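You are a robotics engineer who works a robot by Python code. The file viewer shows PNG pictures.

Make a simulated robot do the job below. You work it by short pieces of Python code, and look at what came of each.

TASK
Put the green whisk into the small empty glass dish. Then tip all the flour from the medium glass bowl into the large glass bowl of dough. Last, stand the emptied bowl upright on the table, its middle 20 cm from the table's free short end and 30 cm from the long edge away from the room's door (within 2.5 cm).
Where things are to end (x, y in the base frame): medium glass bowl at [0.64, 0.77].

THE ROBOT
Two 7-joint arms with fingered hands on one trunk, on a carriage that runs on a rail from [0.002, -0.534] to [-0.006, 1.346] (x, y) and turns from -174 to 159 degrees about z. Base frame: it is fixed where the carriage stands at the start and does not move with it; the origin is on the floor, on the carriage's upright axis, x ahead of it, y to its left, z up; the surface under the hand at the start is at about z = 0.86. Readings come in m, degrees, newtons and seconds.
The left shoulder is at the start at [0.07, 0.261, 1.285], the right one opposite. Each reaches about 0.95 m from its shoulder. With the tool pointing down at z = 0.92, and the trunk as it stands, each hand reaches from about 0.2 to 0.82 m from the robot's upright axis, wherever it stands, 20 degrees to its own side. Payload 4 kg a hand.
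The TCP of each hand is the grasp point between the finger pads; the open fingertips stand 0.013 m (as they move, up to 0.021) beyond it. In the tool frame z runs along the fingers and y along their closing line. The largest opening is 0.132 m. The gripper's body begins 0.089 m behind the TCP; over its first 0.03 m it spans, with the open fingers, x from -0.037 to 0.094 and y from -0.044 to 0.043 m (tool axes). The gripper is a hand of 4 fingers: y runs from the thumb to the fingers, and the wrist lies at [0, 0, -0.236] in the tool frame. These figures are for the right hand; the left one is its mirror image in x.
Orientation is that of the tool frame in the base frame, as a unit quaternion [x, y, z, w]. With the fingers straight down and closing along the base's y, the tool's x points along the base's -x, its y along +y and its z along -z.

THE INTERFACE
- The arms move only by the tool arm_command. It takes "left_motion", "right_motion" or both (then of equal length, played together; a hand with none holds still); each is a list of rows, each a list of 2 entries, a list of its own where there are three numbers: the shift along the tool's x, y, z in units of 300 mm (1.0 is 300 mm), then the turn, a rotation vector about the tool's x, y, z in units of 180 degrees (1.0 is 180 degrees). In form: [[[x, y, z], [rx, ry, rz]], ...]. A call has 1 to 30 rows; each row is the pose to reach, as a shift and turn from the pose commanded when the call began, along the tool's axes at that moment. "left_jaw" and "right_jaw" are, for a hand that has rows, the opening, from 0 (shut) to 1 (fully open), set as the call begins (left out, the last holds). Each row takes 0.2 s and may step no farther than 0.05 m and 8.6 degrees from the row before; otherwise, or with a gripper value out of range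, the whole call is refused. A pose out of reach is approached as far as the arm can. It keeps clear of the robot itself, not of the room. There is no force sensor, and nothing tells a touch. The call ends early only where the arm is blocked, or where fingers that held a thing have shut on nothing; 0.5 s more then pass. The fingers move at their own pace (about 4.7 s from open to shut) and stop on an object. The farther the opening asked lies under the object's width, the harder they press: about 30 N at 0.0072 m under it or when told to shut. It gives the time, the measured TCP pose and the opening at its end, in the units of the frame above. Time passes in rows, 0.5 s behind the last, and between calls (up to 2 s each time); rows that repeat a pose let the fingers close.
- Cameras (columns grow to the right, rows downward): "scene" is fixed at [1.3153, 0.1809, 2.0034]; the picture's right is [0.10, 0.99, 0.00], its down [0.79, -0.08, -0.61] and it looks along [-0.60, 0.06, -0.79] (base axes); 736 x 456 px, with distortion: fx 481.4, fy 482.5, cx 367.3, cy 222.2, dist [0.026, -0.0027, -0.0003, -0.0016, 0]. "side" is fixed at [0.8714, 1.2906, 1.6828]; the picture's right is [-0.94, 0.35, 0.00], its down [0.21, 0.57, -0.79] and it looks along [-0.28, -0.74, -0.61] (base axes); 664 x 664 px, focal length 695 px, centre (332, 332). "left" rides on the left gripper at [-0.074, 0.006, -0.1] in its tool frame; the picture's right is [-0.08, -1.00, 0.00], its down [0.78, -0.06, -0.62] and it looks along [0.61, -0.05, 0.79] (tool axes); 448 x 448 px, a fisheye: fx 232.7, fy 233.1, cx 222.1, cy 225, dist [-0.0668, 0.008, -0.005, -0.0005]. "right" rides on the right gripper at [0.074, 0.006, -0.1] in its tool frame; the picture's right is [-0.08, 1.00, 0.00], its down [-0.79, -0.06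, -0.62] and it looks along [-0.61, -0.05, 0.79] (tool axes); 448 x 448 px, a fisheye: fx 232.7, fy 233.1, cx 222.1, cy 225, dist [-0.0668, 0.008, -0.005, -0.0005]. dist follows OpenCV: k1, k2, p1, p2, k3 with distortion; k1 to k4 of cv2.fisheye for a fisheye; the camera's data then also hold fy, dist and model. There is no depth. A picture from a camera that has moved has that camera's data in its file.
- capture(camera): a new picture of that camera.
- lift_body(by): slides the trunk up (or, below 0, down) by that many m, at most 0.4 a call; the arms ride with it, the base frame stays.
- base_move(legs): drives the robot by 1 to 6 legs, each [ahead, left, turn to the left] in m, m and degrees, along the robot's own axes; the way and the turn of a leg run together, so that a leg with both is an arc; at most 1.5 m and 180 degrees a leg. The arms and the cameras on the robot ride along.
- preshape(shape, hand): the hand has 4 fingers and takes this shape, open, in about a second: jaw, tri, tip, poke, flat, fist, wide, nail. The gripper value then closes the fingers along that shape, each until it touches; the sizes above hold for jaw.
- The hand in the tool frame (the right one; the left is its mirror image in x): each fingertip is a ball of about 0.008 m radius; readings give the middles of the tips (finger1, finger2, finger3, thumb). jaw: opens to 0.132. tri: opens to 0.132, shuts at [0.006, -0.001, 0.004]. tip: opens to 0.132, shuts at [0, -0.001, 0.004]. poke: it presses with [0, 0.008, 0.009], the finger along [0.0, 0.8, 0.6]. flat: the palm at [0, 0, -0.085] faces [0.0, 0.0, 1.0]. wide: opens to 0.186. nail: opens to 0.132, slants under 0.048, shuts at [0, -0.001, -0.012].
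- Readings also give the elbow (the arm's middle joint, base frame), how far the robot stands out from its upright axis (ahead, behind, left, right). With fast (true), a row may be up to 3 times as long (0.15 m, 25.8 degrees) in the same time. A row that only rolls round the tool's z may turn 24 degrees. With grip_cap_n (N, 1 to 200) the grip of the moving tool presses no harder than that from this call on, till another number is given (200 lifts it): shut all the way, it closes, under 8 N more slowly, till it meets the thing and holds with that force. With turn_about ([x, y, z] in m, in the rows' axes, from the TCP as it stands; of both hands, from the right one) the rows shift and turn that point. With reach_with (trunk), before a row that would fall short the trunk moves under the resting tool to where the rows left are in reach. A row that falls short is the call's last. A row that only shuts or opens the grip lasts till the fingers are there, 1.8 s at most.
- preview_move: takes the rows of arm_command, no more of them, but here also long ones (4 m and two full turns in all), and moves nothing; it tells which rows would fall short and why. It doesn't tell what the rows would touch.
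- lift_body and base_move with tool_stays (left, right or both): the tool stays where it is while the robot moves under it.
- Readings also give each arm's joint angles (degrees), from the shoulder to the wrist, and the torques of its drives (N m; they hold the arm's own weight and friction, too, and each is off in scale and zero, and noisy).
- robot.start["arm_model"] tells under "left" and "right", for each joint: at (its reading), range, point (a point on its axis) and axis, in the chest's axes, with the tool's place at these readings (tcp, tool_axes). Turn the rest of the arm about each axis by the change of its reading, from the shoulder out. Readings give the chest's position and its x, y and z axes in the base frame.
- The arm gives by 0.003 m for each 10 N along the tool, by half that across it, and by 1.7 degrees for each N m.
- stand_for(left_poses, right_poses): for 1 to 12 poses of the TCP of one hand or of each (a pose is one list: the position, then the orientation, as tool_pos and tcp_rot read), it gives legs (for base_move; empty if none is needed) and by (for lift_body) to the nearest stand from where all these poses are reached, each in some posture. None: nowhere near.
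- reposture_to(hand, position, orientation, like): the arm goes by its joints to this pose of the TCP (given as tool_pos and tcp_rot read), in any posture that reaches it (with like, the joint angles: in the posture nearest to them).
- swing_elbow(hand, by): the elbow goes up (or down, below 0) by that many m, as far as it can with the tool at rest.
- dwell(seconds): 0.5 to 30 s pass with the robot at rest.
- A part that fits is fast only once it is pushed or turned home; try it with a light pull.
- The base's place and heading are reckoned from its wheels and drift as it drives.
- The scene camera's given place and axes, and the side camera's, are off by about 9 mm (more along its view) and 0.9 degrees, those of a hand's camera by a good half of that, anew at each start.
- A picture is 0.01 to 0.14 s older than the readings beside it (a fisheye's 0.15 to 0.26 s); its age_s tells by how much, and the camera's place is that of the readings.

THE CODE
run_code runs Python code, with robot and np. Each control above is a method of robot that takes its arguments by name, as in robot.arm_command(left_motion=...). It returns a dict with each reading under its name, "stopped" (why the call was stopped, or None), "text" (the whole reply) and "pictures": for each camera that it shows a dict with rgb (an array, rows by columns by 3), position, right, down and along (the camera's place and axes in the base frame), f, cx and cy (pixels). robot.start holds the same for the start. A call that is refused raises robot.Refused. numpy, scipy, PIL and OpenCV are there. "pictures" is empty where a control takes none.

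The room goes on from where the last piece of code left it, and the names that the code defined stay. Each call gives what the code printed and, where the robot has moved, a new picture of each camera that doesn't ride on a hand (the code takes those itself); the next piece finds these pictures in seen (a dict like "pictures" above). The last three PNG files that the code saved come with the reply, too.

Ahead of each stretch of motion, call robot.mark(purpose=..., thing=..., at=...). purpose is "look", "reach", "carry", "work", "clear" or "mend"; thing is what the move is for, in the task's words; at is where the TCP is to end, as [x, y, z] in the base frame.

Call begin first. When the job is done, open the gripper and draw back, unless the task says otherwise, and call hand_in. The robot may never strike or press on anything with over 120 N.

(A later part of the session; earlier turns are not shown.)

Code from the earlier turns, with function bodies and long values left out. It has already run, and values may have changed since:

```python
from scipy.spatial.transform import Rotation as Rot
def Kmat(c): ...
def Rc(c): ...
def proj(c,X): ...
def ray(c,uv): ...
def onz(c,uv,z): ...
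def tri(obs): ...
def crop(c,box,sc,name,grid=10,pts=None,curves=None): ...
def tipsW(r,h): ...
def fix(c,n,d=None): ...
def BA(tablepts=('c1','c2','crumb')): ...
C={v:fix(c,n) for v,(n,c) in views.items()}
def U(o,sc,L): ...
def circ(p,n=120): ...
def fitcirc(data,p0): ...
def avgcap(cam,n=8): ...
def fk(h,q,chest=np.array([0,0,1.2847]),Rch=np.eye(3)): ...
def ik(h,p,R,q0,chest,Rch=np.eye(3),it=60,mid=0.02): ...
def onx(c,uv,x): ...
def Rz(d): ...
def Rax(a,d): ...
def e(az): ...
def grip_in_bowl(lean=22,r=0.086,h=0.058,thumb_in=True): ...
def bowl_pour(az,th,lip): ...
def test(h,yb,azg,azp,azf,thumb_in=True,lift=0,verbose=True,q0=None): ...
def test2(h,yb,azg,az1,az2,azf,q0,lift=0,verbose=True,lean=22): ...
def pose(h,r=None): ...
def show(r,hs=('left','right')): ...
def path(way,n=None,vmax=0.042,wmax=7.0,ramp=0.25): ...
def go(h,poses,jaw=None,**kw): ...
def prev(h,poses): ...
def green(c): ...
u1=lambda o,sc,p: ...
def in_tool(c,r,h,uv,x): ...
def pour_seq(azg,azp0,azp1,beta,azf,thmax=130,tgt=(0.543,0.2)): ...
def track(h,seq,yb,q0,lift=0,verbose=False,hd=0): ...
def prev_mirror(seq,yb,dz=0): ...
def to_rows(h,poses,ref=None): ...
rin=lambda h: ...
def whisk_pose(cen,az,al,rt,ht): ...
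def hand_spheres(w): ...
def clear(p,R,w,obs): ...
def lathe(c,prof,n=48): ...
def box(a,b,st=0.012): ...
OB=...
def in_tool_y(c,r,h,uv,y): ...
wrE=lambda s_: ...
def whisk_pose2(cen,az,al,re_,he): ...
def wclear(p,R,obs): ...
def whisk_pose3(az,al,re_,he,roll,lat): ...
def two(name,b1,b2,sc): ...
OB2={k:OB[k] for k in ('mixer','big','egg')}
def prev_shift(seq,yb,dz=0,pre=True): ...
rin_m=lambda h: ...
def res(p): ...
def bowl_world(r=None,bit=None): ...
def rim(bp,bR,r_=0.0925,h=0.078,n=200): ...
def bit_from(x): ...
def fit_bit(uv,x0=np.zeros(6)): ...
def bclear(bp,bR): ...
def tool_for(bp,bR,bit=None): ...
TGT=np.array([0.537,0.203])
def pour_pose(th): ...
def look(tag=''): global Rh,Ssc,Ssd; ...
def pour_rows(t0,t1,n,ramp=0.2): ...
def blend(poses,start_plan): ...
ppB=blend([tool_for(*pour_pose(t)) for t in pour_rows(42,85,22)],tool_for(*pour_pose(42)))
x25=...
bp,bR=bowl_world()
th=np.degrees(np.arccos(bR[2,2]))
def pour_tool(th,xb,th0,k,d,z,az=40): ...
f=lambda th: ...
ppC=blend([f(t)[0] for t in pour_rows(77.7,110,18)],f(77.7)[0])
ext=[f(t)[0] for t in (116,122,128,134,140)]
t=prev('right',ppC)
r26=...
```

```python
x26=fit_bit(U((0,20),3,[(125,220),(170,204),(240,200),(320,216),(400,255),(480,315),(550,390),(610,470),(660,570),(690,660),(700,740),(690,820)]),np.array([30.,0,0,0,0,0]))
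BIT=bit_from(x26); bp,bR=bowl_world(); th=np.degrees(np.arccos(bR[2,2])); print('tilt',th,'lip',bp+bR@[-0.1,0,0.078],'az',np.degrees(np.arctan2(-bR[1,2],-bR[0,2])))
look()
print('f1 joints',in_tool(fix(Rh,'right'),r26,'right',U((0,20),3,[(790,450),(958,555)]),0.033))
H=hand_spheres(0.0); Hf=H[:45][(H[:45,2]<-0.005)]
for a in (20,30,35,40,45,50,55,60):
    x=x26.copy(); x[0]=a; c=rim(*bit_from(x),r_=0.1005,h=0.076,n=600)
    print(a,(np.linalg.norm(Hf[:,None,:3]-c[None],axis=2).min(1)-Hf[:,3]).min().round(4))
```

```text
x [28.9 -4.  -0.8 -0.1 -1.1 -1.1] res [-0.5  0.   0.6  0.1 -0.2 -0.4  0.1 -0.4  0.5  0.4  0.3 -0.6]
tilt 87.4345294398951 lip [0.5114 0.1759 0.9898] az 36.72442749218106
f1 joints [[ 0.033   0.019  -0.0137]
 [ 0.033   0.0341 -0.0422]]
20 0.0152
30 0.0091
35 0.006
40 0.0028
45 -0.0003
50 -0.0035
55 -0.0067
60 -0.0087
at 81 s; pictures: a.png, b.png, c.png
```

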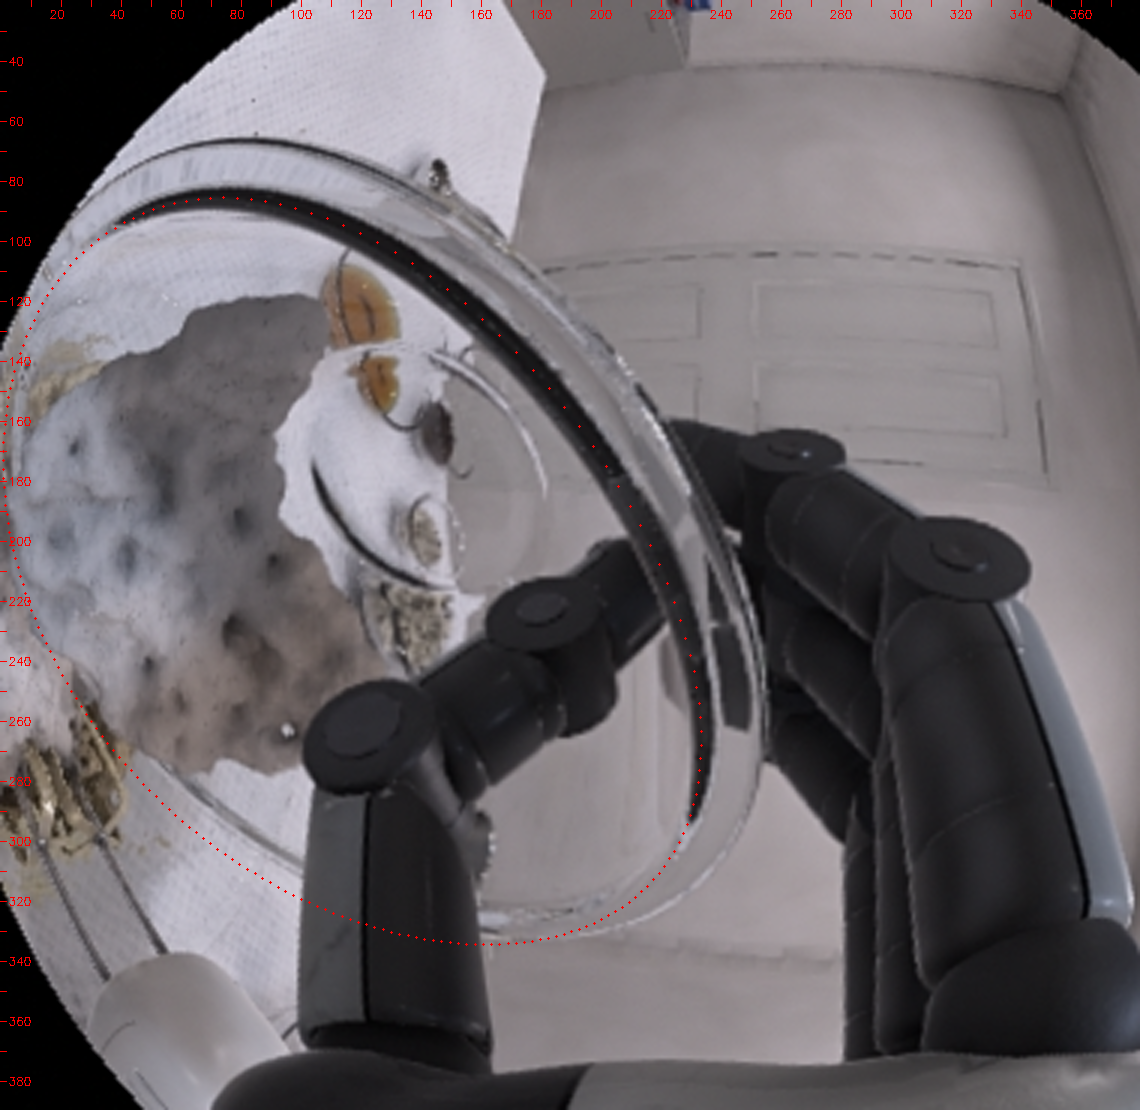

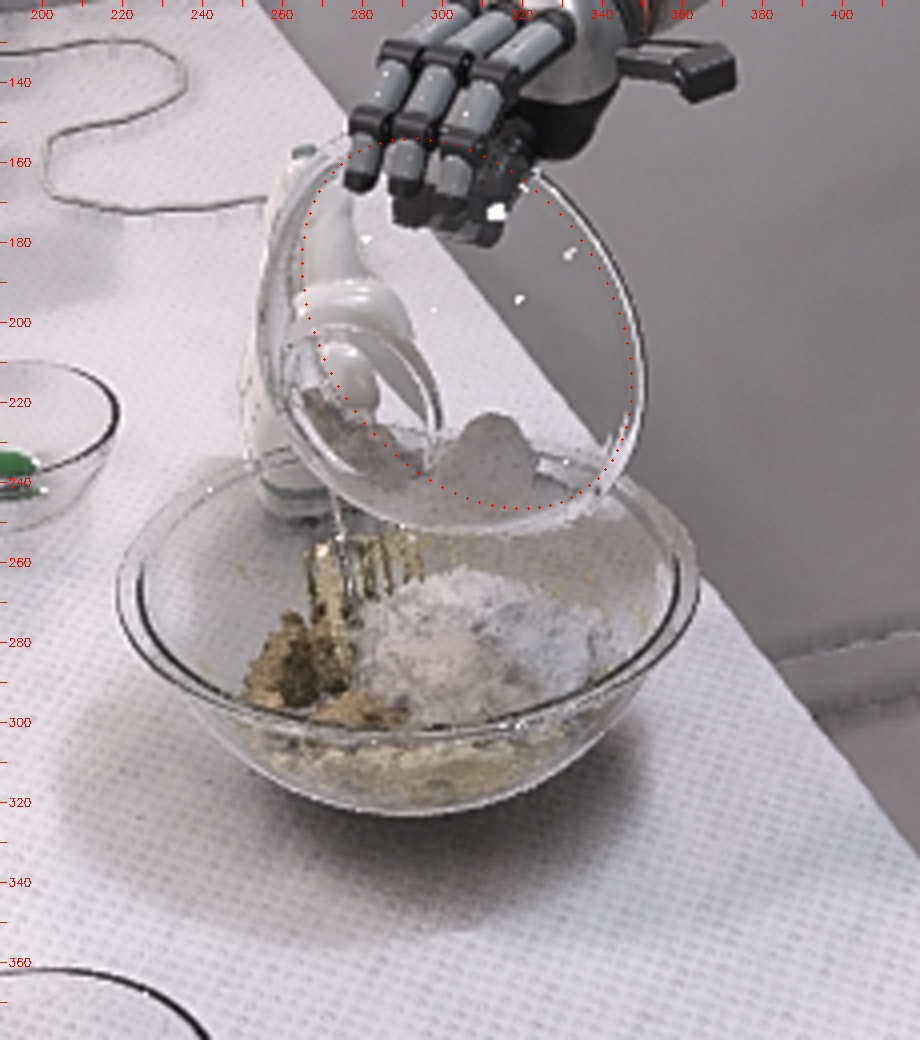

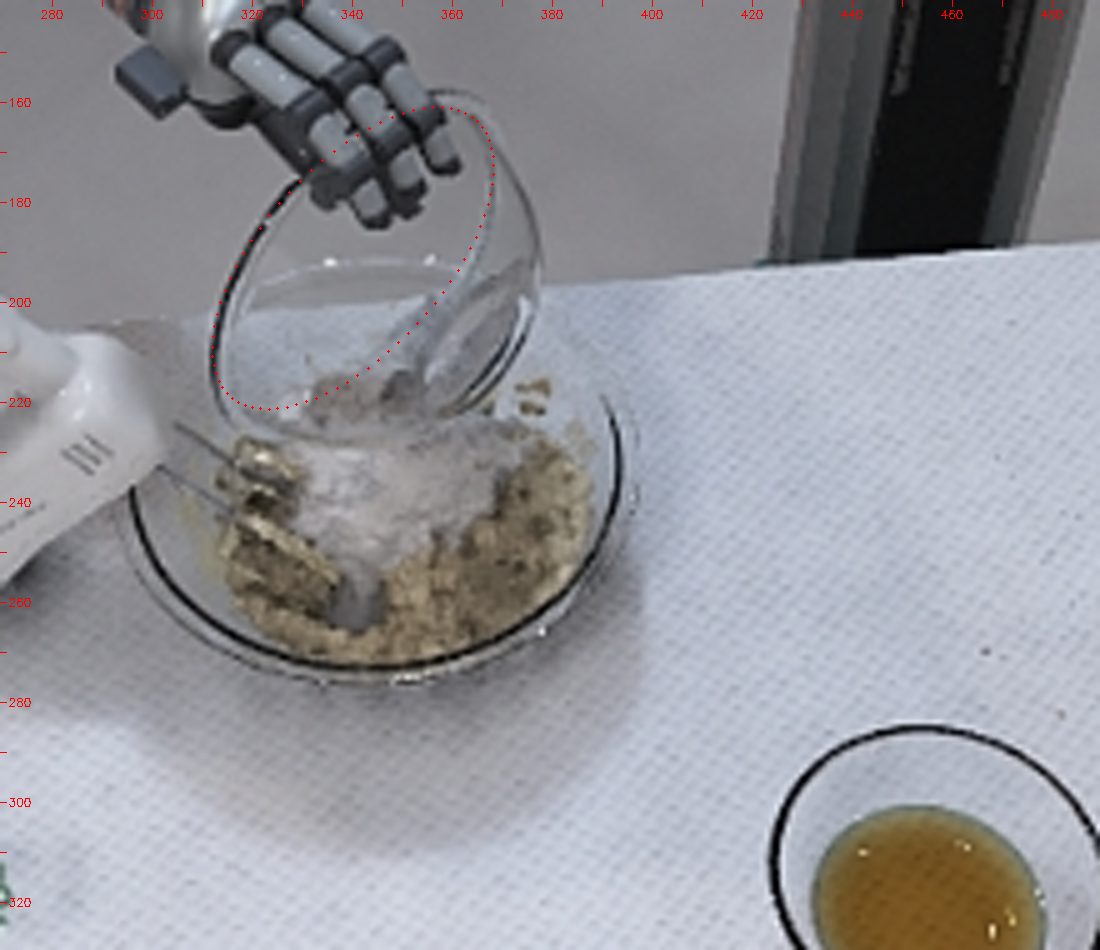

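```python
p,R=pose('right'); PH0=np.degrees(np.arccos(-R[2,2])); print(PH0)
lip0=bp+bR@[-0.1,0,0.078]
def hand_R(ph,az): return Rz(az)@Rax([0,-1,0],ph)@grip_in_bowl(0)[1]
def stageD(ph,stop=44,az_end=40,zend=1.0):
    x=x26.copy(); x[0]=min(x26[0]+0.75*(ph-PH0),stop+0.1*(ph-100)); b=bit_from(x)
    R=hand_R(ph,np.interp(ph,[PH0,125],[40,az_end])); k=np.clip((ph-PH0)/22,0,1); k=k*k*(3-2*k)
    lip=lip0*(1-k)+k*np.r_[TGT+0.028*e(40)[:2],np.interp(ph,[100,130],[0.992,zend])]
    p=lip-R@(b[0]+b[1]@[-0.1,0,0.078]); return (p,R),(p+R@b[0],R@b[1]),x
for ph in (PH0,90,100,110,120,128,135,142):
    T_,B_,x=stageD(ph); print(round(ph),T_[0],np.degrees(np.arccos(B_[1][2,2])).round(),bclear(*B_),clear(*T_,0.003,OB2))
q=np.array(r26['right_joint angles']); ch=np.array(r26['chest position'])
for az_end in (40,34,28):
    print(az_end); t=prev('right',[stageD(ph,az_end=az_end)[0] for ph in np.arange(84,145,4)])
    qq=q
    for ph in (90,100,110,120,128,135,142):
        qq,ep,er,pts=ik('right',*stageD(ph,az_end=az_end)[0],qq,ch,Rz(.3),it=25,mid=.05); print('  ',ph,qq.round(),round(ep,3),round(er,1),pts[3].round(2),pts[5].round(2))
```

```text
79.60390039536958
80 [0.5388 0.2045 1.1719] 87.0 {'big': 0.065, 'mixer': 0.039, 'egg': 0.252} {'mixer': 0.1018, 'big': 0.1819, 'egg': 0.3444, 'table': 0.2648}
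90 [0.5544 0.219  1.1741] 90.0 {'big': 0.067, 'mixer': 0.056, 'egg': 0.231} {'mixer': 0.0891, 'big': 0.1571, 'egg': 0.3293, 'table': 0.2516}
100 [0.5729 0.2365 1.1762] 93.0 {'big': 0.062, 'mixer': 0.08, 'egg': 0.207} {'mixer': 0.0636, 'big': 0.1123, 'egg': 0.3116, 'table': 0.2127}
110 [0.5514 0.2184 1.18  ] 102.0 {'big': 0.064, 'mixer': 0.075, 'egg': 0.22} {'mixer': 0.0604, 'big': 0.0827, 'egg': 0.3257, 'table': 0.1768}
120 [0.5294 0.1997 1.1792] 111.0 {'big': 0.067, 'mixer': 0.068, 'egg': 0.231} {'mixer': 0.057, 'big': 0.054, 'egg': 0.3385, 'table': 0.1387}
128 [0.5122 0.1852 1.1754] 118.0 {'big': 0.069, 'mixer': 0.061, 'egg': 0.239} {'mixer': 0.0423, 'big': 0.0326, 'egg': 0.3474, 'table': 0.1076}
135 [0.4977 0.173  1.1684] 124.0 {'big': 0.069, 'mixer': 0.054, 'egg': 0.244} {'mixer': 0.0327, 'big': 0.0154, 'egg': 0.3534, 'table': 0.079}
142 [0.484  0.1613 1.1589] 130.0 {'big': 0.069, 'mixer': 0.047, 'egg': 0.248} {'mixer': 0.0276, 'big': 0.0029, 'egg': 0.3581, 'table': 0.0504}
40
right hand would fall short: row 13, 14, 15, 16 (row 13: joint 1, 5 at its end (1 is at the shoulder); short by 0.008 m and 3.0 degrees; another posture of the arm reaches the last pose; with reach_with the robot looks for a place from which the rows are in reach)
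right fingertips at the last pose, as now bent (base frame): [[0.465, 0.176, 1.161], [0.477, 0.157, 1.163], [0.494, 0.14, 1.163], [0.485, 0.163, 1.152]]
   90 [ 134.  105. -120.  115.  148.  -31.  -59.] 0.0 0.0 [0.03 0.05 1.14] [0.37 0.07 1.17]
   100 [ 162.  112. -146.  114.  148.  -29.  -64.] 0.0 0.0 [0.06 0.07 1.08] [0.39 0.09 1.14]
   110 [ 169.  126. -144.  113.  144.  -37.  -64.] 0.0 0.0 [0.06 0.11 1.  ] [0.38 0.08 1.1 ]
   120 [ 170.  134. -141.  110.  151.  -43.  -73.] 0.009 1.1 [0.05 0.14 0.95] [0.37 0.07 1.06]
   128 [ 170.  139. -140.  107.  158.  -48.  -80.] 0.017 2.2 [0.05 0.16 0.93] [0.36 0.07 1.02]
   135 [ 170.  143. -140.  103.  164.  -53.  -86.] 0.025 3.4 [0.04 0.18 0.92] [0.36 0.06 0.99]
   142 [ 170.  147. -139.  100.  164.  -59.  -88.] 0.045 7.6 [0.04 0.2  0.9 ] [0.35 0.06 0.95]
34
right hand would fall short: row 15, 16 (row 15: joint 1, 2, 5 at its end (1 is at the shoulder); short by 0.006 m and 4.0 degrees; another posture of the arm reaches the last pose; with reach_with the robot looks for a place from which the rows are in reach)
right fingertips at the last pose, as now bent (base frame): [[0.46, 0.186, 1.161], [0.471, 0.165, 1.163], [0.486, 0.148, 1.163], [0.48, 0.171, 1.152]]
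   90 [ 133.  105. -120.  116.  146.  -29.  -57.] 0.0 0.0 [0.03 0.05 1.14] [0.37 0.07 1.17]
   100 [ 159.  111. -144.  116.  146.  -25.  -62.] 0.0 0.0 [0.05 0.07 1.08] [0.39 0.09 1.14]
   110 [ 166.  126. -143.  117.  141.  -31.  -64.] 0.0 0.0 [0.05 0.11 1.  ] [0.37 0.09 1.1 ]
   120 [ 169.  137. -140.  116.  146.  -36.  -71.] 0.0 0.0 [0.05 0.15 0.94] [0.36 0.09 1.06]
   128 [ 170.  143. -139.  113.  153.  -41.  -80.] 0.004 0.6 [0.04 0.18 0.92] [0.35 0.09 1.03]
   135 [ 170.  146. -138.  109.  161.  -47.  -88.] 0.01 1.4 [0.04 0.2  0.9 ] [0.35 0.09 0.99]
   142 [ 170.  147. -138.  105.  164.  -53.  -93.] 0.017 6.8 [0.04 0.2  0.9 ] [0.35 0.07 0.97]
28
right hand would fall short: row 14, 15, 16 (row 14: joint 1, 2, 5 at its end (1 is at the shoulder); short by 0.004 m and 1.0 degrees; another posture of the arm reaches the last pose; with reach_with the robot looks for a place from which the rows are in reach)
right fingertips at the last pose, as now bent (base frame): [[0.457, 0.196, 1.161], [0.466, 0.175, 1.163], [0.478, 0.155, 1.163], [0.475, 0.18, 1.152]]
   90 [ 132.  105. -119.  117.  144.  -27.  -55.] 0.0 0.0 [0.03 0.05 1.14] [0.37 0.07 1.17]
   100 [ 156.  111. -142.  119.  143.  -20.  -60.] 0.0 0.0 [0.05 0.07 1.09] [0.38 0.1  1.14]
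   110 [ 163.  126. -142.  121.  138.  -24.  -62.] 0.0 0.0 [0.03 0.11 1.  ] [0.36 0.1  1.1 ]
   120 [ 166.  138. -140.  121.  143.  -29.  -71.] 0.0 0.0 [0.03 0.16 0.94] [0.35 0.11 1.06]
   128 [ 168.  146. -138.  118.  149.  -34.  -81.] 0.0 0.0 [0.03 0.19 0.91] [0.34 0.11 1.03]
   135 [ 169.  147. -138.  114.  161.  -40.  -93.] 0.006 1.4 [0.03 0.2  0.9 ] [0.34 0.1  1.01]
   142 [ 170.  147. -138.  110.  164.  -47.  -99.] 0.014 8.0 [0.04 0.2  0.9 ] [0.35 0.09 1.  ]
at 81 s; pictures: scene, side
```

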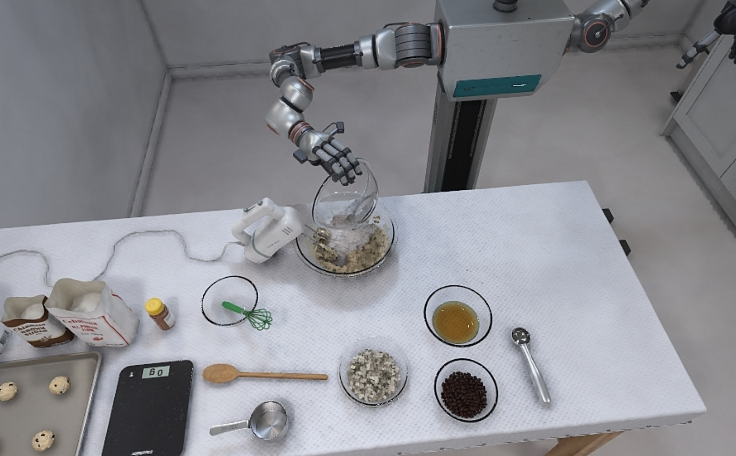

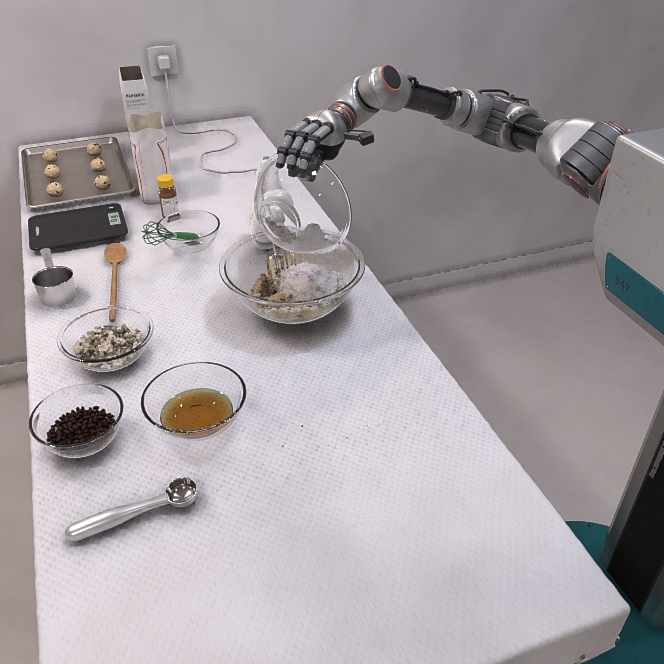

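```python
g=lambda ph:stageD(ph,az_end=33.5,zend=1.012)
def wristclear(p,R):
    w=p-0.236*R[:,2]; return {n:round(float(np.linalg.norm(OB[n]-w,axis=1).min()),3) for n in ('big','mixer')}
for ph in (100,110,118,128,136): print(ph,clear(*g(ph)[0],0.003,OB2),wristclear(*g(ph)[0]))
ppD=blend([g(ph)[0] for ph in pour_rows(PH0,118,18)],g(PH0)[0])
t=prev('right',ppD+[g(ph)[0] for ph in (122,126,130,134,138)]); t=prev('right',ppD)
if 'every row' in t['text']:
    robot.mark(purpose='work',thing='flour from the medium glass bowl into the large glass bowl',at=[float(x) for x in ppD[-1][0]])
    r27=go('right',ppD); BIT=bit_from(g(118)[2]); look()
```

```text
100 {'mixer': 0.0724, 'big': 0.1126, 'egg': 0.3115, 'table': 0.2127} {'big': 0.175, 'mixer': 0.134}
110 {'mixer': 0.0749, 'big': 0.087, 'egg': 0.3278, 'table': 0.1808} {'big': 0.149, 'mixer': 0.137}
118 {'mixer': 0.0728, 'big': 0.067, 'egg': 0.3399, 'table': 0.1536} {'big': 0.129, 'mixer': 0.143}
128 {'mixer': 0.0616, 'big': 0.0425, 'egg': 0.3529, 'table': 0.1188} {'big': 0.105, 'mixer': 0.148}
136 {'mixer': 0.053, 'big': 0.0216, 'egg': 0.3595, 'table': 0.0869} {'big': 0.084, 'mixer': 0.148}
right hand would fall short: row 23 (row 23: joint 1, 2, 5 at its end (1 is at the shoulder); short by 0.006 m and 3.0 degrees; another posture of the arm reaches the last pose; with reach_with the robot looks for a place from which the rows are in reach)
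right fingertips at the last pose, as now bent (base frame): [[0.473, 0.195, 1.182], [0.484, 0.175, 1.184], [0.498, 0.157, 1.183], [0.492, 0.18, 1.172]]
every row is in reach
right fingertips at the last pose, as now bent (base frame): [[0.521, 0.226, 1.192], [0.532, 0.207, 1.195], [0.547, 0.189, 1.193], [0.536, 0.209, 1.18]]
t 85.0 stopped None base [0.0032, 0.6841, 0.3] chest [-0.002, 0.6817, 1.2016]
right [0.5323, 0.2064, 1.1856] [0.241, 0.457, 0.758, 0.399] w 0.0001 
  q [165.0, 131.5, -139.7, 116.4, 150.5, -32.5, -73.7] tau [8.28, -18.31, 12.03, 2.51, 2.07, 0.47, -0.19] elb [0.0362, 0.128, 0.9719] 
  tips [[0.0227, 0.0034, 0.0047], [-0.0007, 0.0069, 0.005], [-0.0237, 0.0054, 0.0061], [0.0008, -0.0087, 0.0006]]
at 85 s; pictures: scene, side, a.png, b.png, c.png
```

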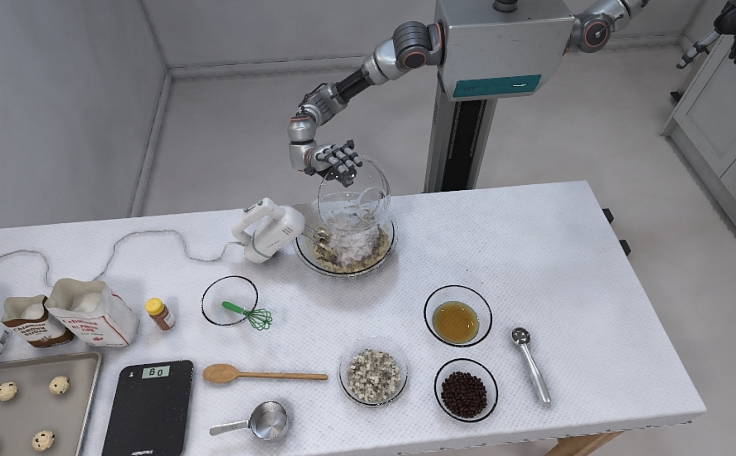

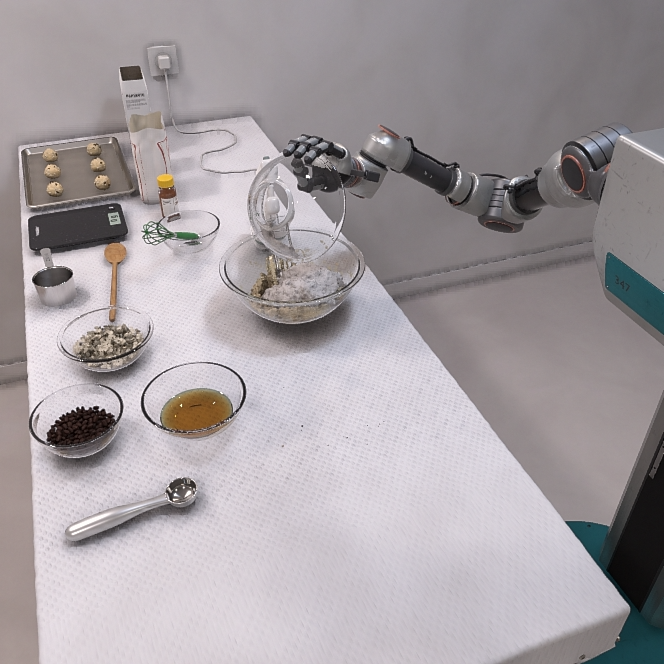

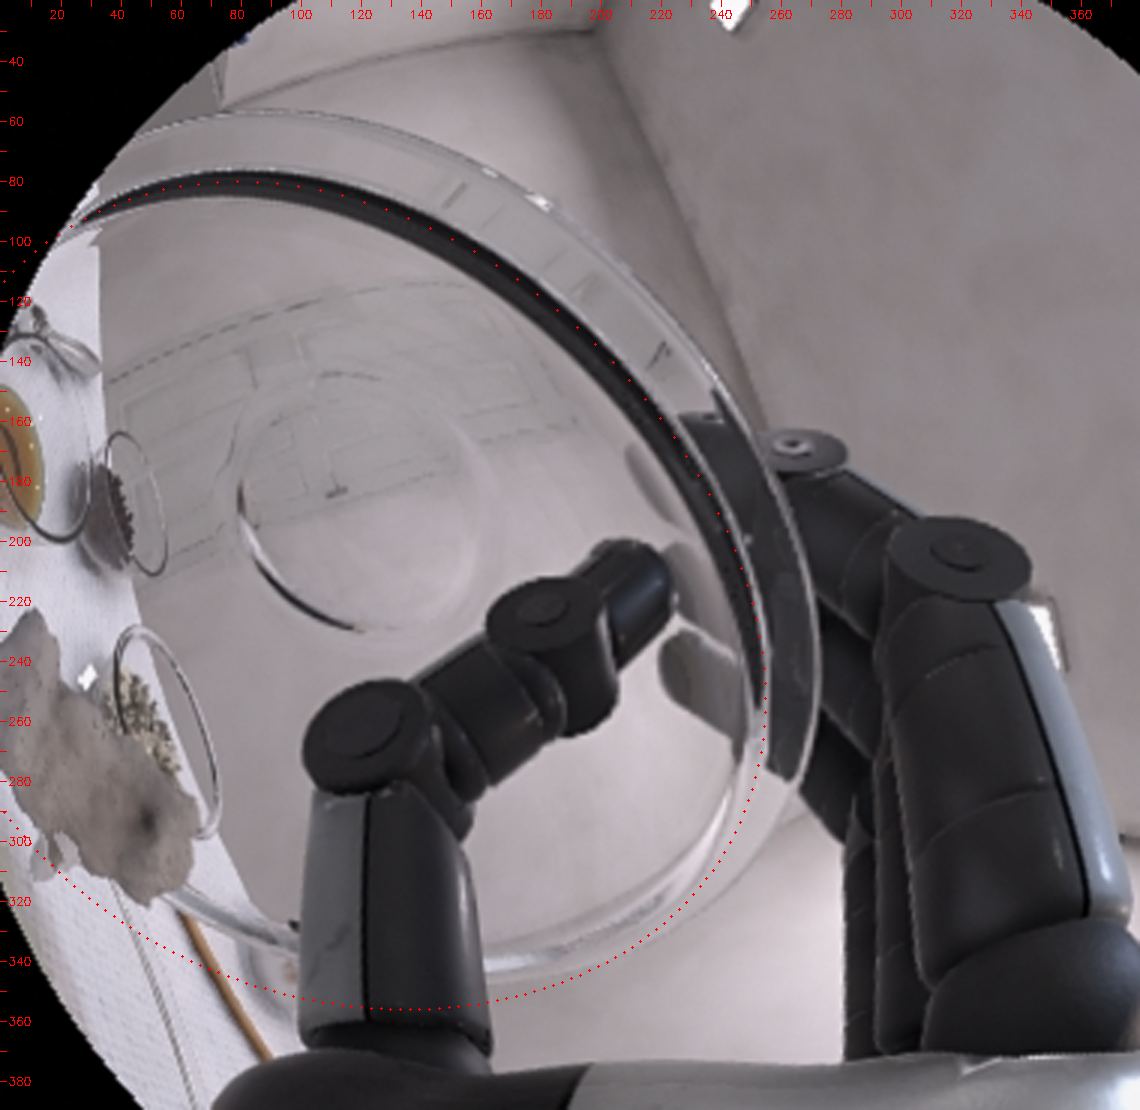

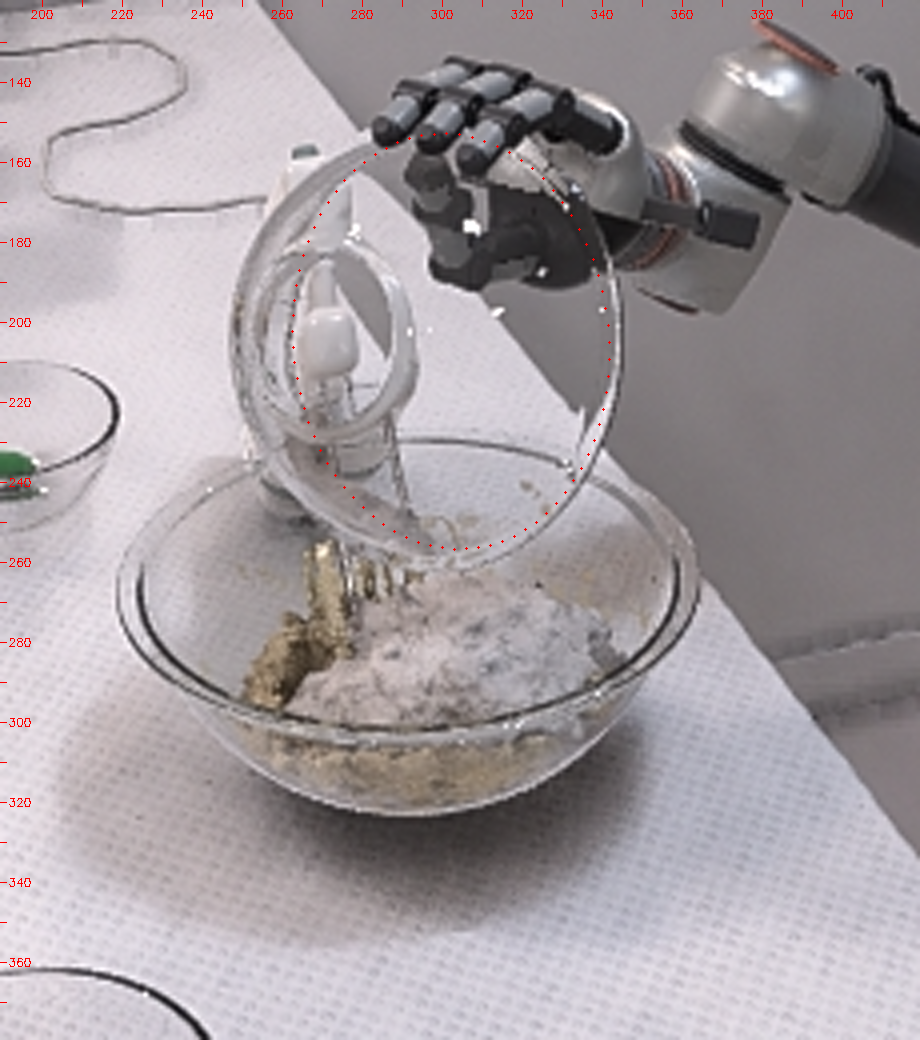

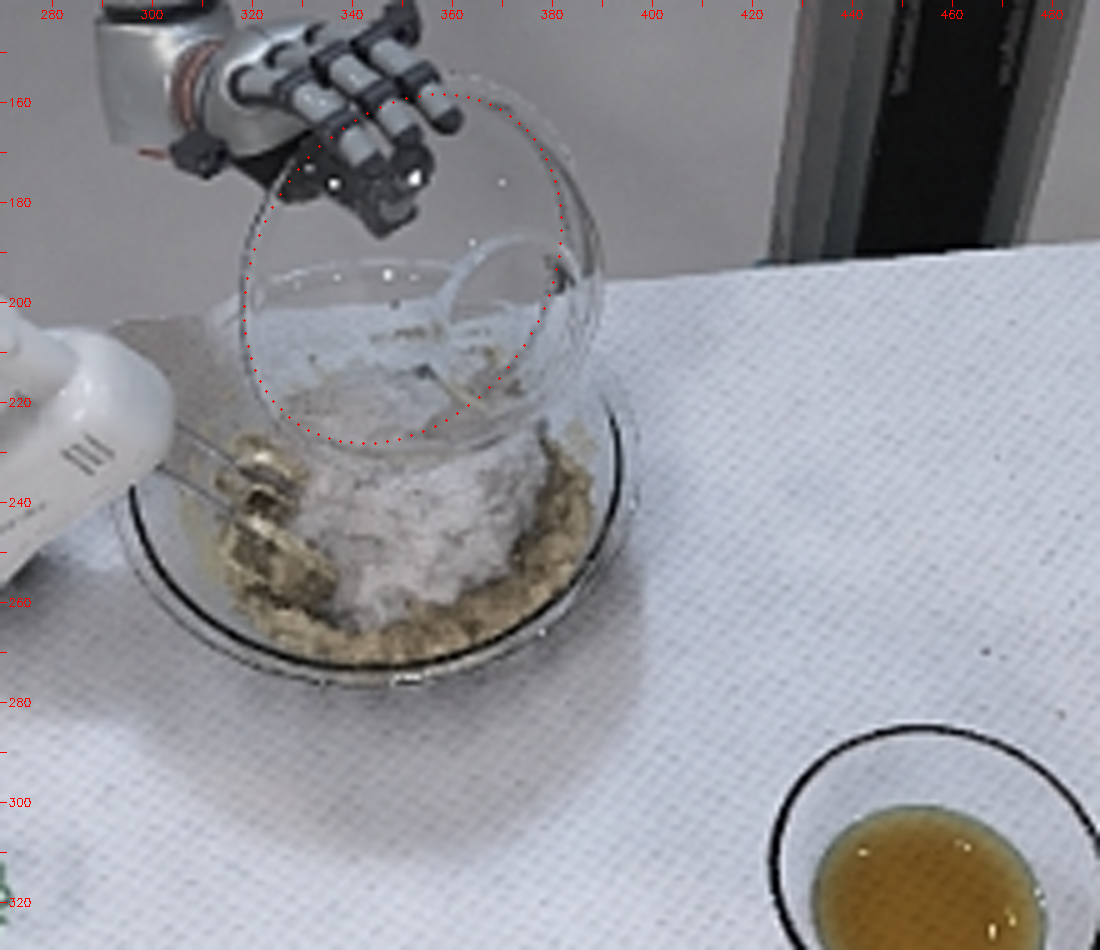

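```python
x27=fit_bit(U((0,20),3,[(90,215),(160,190),(240,183),(330,194),(420,227),(510,283),(590,355),(660,440),(715,530),(748,620),(758,690)]),g(118)[2])
BIT=bit_from(x27); bp,bR=bowl_world(); print('tilt',np.degrees(np.arccos(bR[2,2])),'lip',bp+bR@[-0.1,0,0.078])
look()
def armclear(q):
    t,Rt,pts,ax=fk('right',q,ch,Rz(.3)); w=pts[5]; a6=ax[5]; out={}
    for n in ('big','mixer'):
        d=OB[n]-w; al=np.abs(d@a6); rr=np.sqrt(np.maximum((d**2).sum(1)-al**2,0))
        c=np.hypot(np.maximum(al-0.062,0),np.maximum(rr-0.048,0)).min()
        seg=np.linspace(pts[3],w,12); fa=np.linalg.norm(OB[n][:,None]-seg[None],axis=2).min()-0.055
        out[n]=(round(float(c),3),round(float(fa),3))
    return out
qq=np.array(r27['right_joint angles']); print(armclear(qq))
for ph in (124,128,132,135):
    qq,ep,er,pts=ik('right',*g(ph)[0],qq,ch,Rz(.3),it=25,mid=.02); print(ph,qq.round(),round(ep,3),armclear(qq))
t=prev('right',[g(ph)[0] for ph in (120,123,126,129,132,134)])
```

```text
x [40.2 -1.3 -0.3  0.   0.8 -1. ] res [-0.2  0.2  0.5 -0.3 -0.6 -0.2  0.5  0.8  0.  -0.3 -0.4]
tilt 114.36846844596577 lip [0.571  0.2327 1.0077]
{'big': (0.062, 0.077), 'mixer': (0.072, 0.092)}
124 [ 170.  140. -139.  116.  148.  -37.  -74.] 0.0 {'big': (0.046, 0.059), 'mixer': (0.071, 0.092)}
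128 [ 170.  142. -138.  114.  153.  -39.  -79.] 0.004 {'big': (0.039, 0.049), 'mixer': (0.074, 0.094)}
132 [ 170.  144. -138.  112.  157.  -42.  -83.] 0.007 {'big': (0.029, 0.038), 'mixer': (0.076, 0.096)}
135 [ 170.  146. -138.  110.  161.  -45.  -87.] 0.01 {'big': (0.02, 0.031), 'mixer': (0.078, 0.097)}
every row is in reach
right fingertips at the last pose, as now bent (base frame): [[0.482, 0.201, 1.188], [0.493, 0.181, 1.19], [0.507, 0.162, 1.188], [0.499, 0.185, 1.177]]
at 88 s; pictures: scene, side, a.png, b.png, c.png
```

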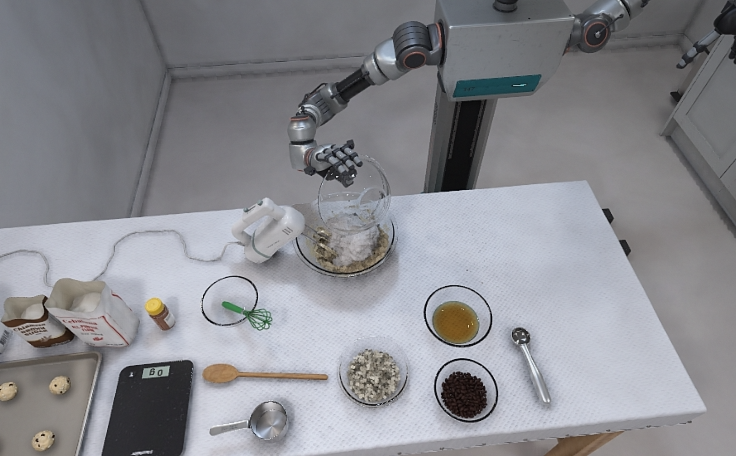

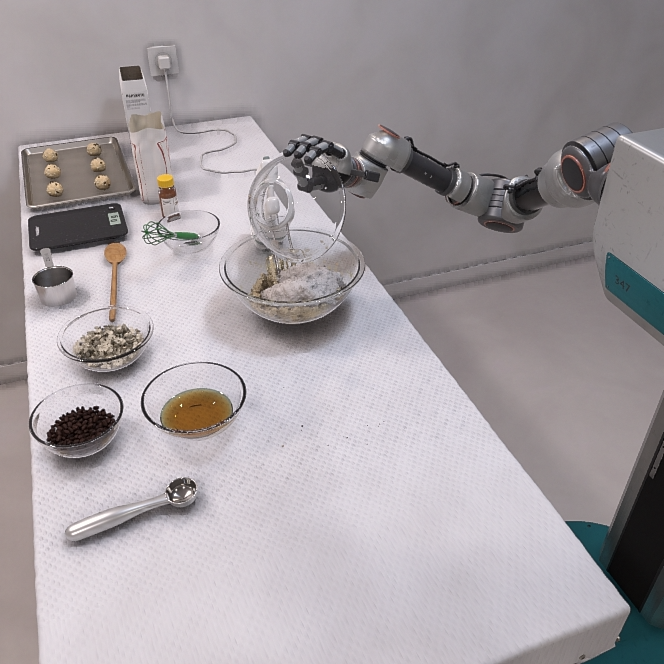

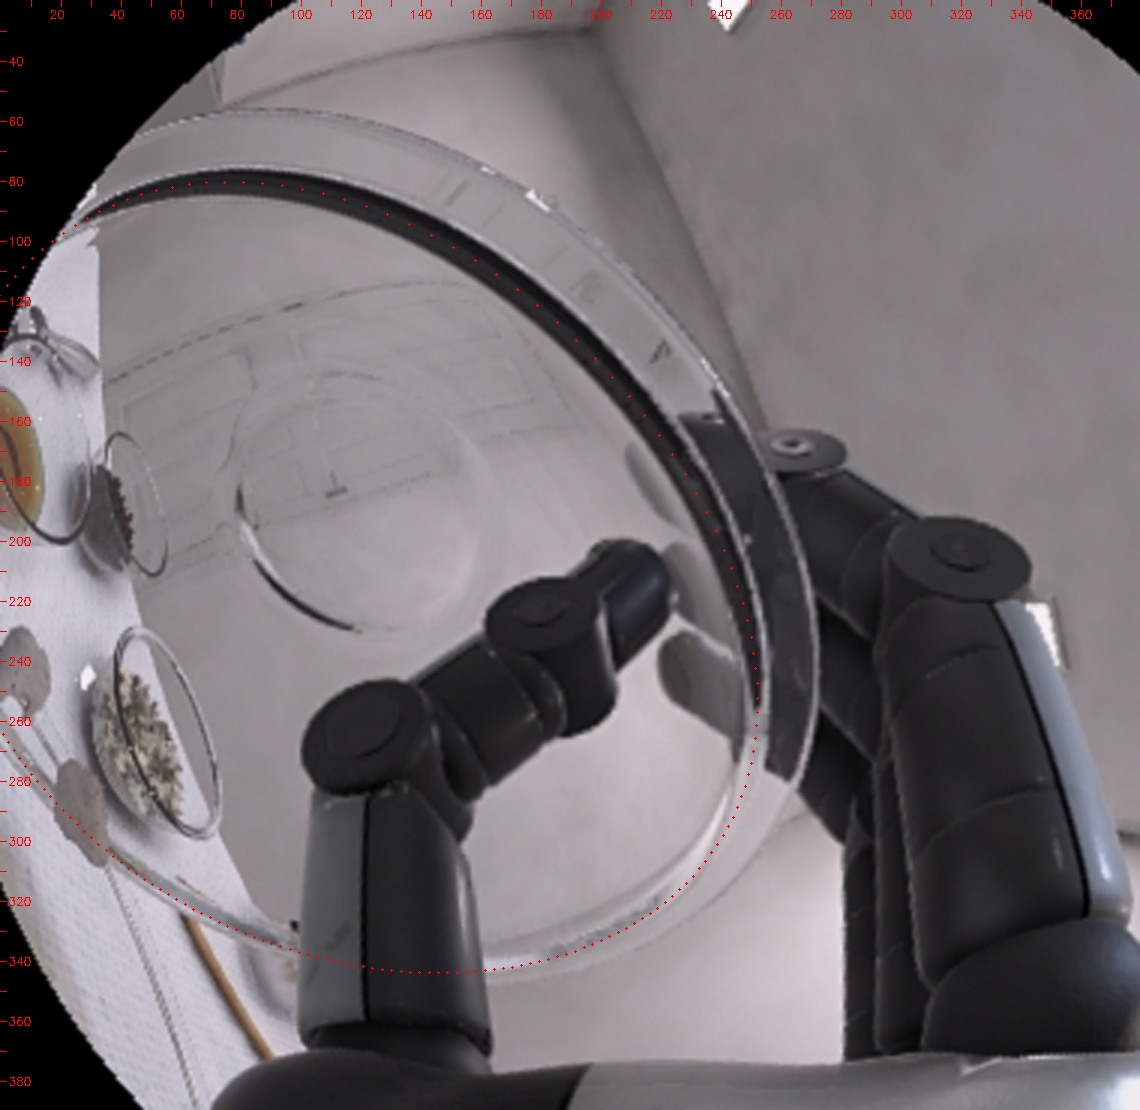

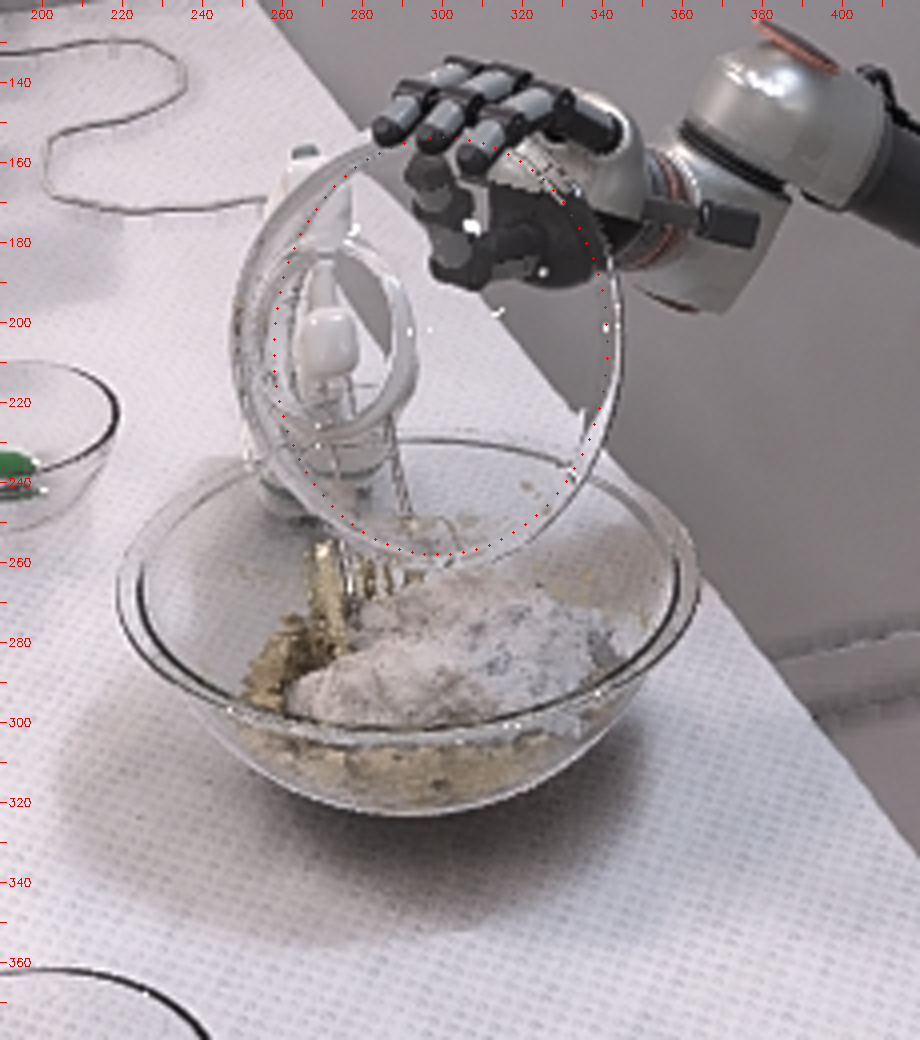

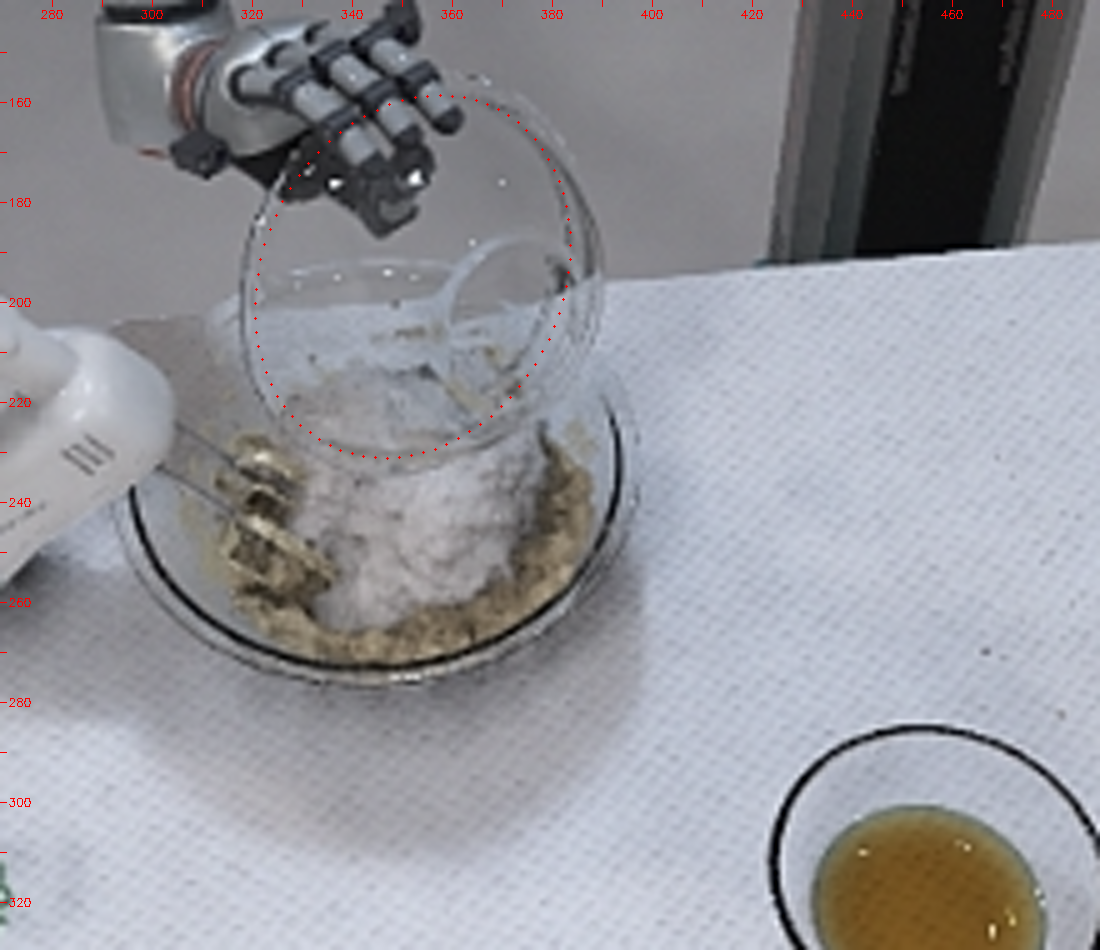

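```python
ppE=blend([g(ph)[0] for ph in pour_rows(118,131.5,7,0.3)],g(118)[0])
t=prev('right',ppE)
if 'every row' in t['text']:
    robot.mark(purpose='work',thing='flour from the medium glass bowl into the large glass bowl',at=[float(x) for x in ppE[-1][0]])
    r28=go('right',ppE); look()
    crop(Ssd,(225,135,375,330),6,'b.png'); crop(Ssc,(290,145,410,285),8,'c.png')
```

```text
every row is in reach
right fingertips at the last pose, as now bent (base frame): [[0.488, 0.205, 1.191], [0.499, 0.185, 1.193], [0.513, 0.166, 1.191], [0.505, 0.188, 1.179]]
t 89.2 stopped None base [0.0032, 0.6841, 0.3] chest [-0.0018, 0.6807, 1.2007]
right [0.4994, 0.1861, 1.1858] [0.194, 0.359, 0.804, 0.433] w 0.0001 
  q [169.5, 142.9, -137.7, 112.3, 159.5, -41.1, -85.0] tau [8.82, -16.23, 8.38, 4.02, 2.62, -0.08, -0.24] elb [0.0433, 0.1809, 0.917] 
  tips [[0.0227, 0.0034, 0.0047], [-0.0007, 0.0069, 0.005], [-0.0228, 0.0033, 0.0051], [0.0002, -0.0082, 0.0019]]
at 89 s; pictures: scene, side, a.png, b.png, c.png
```

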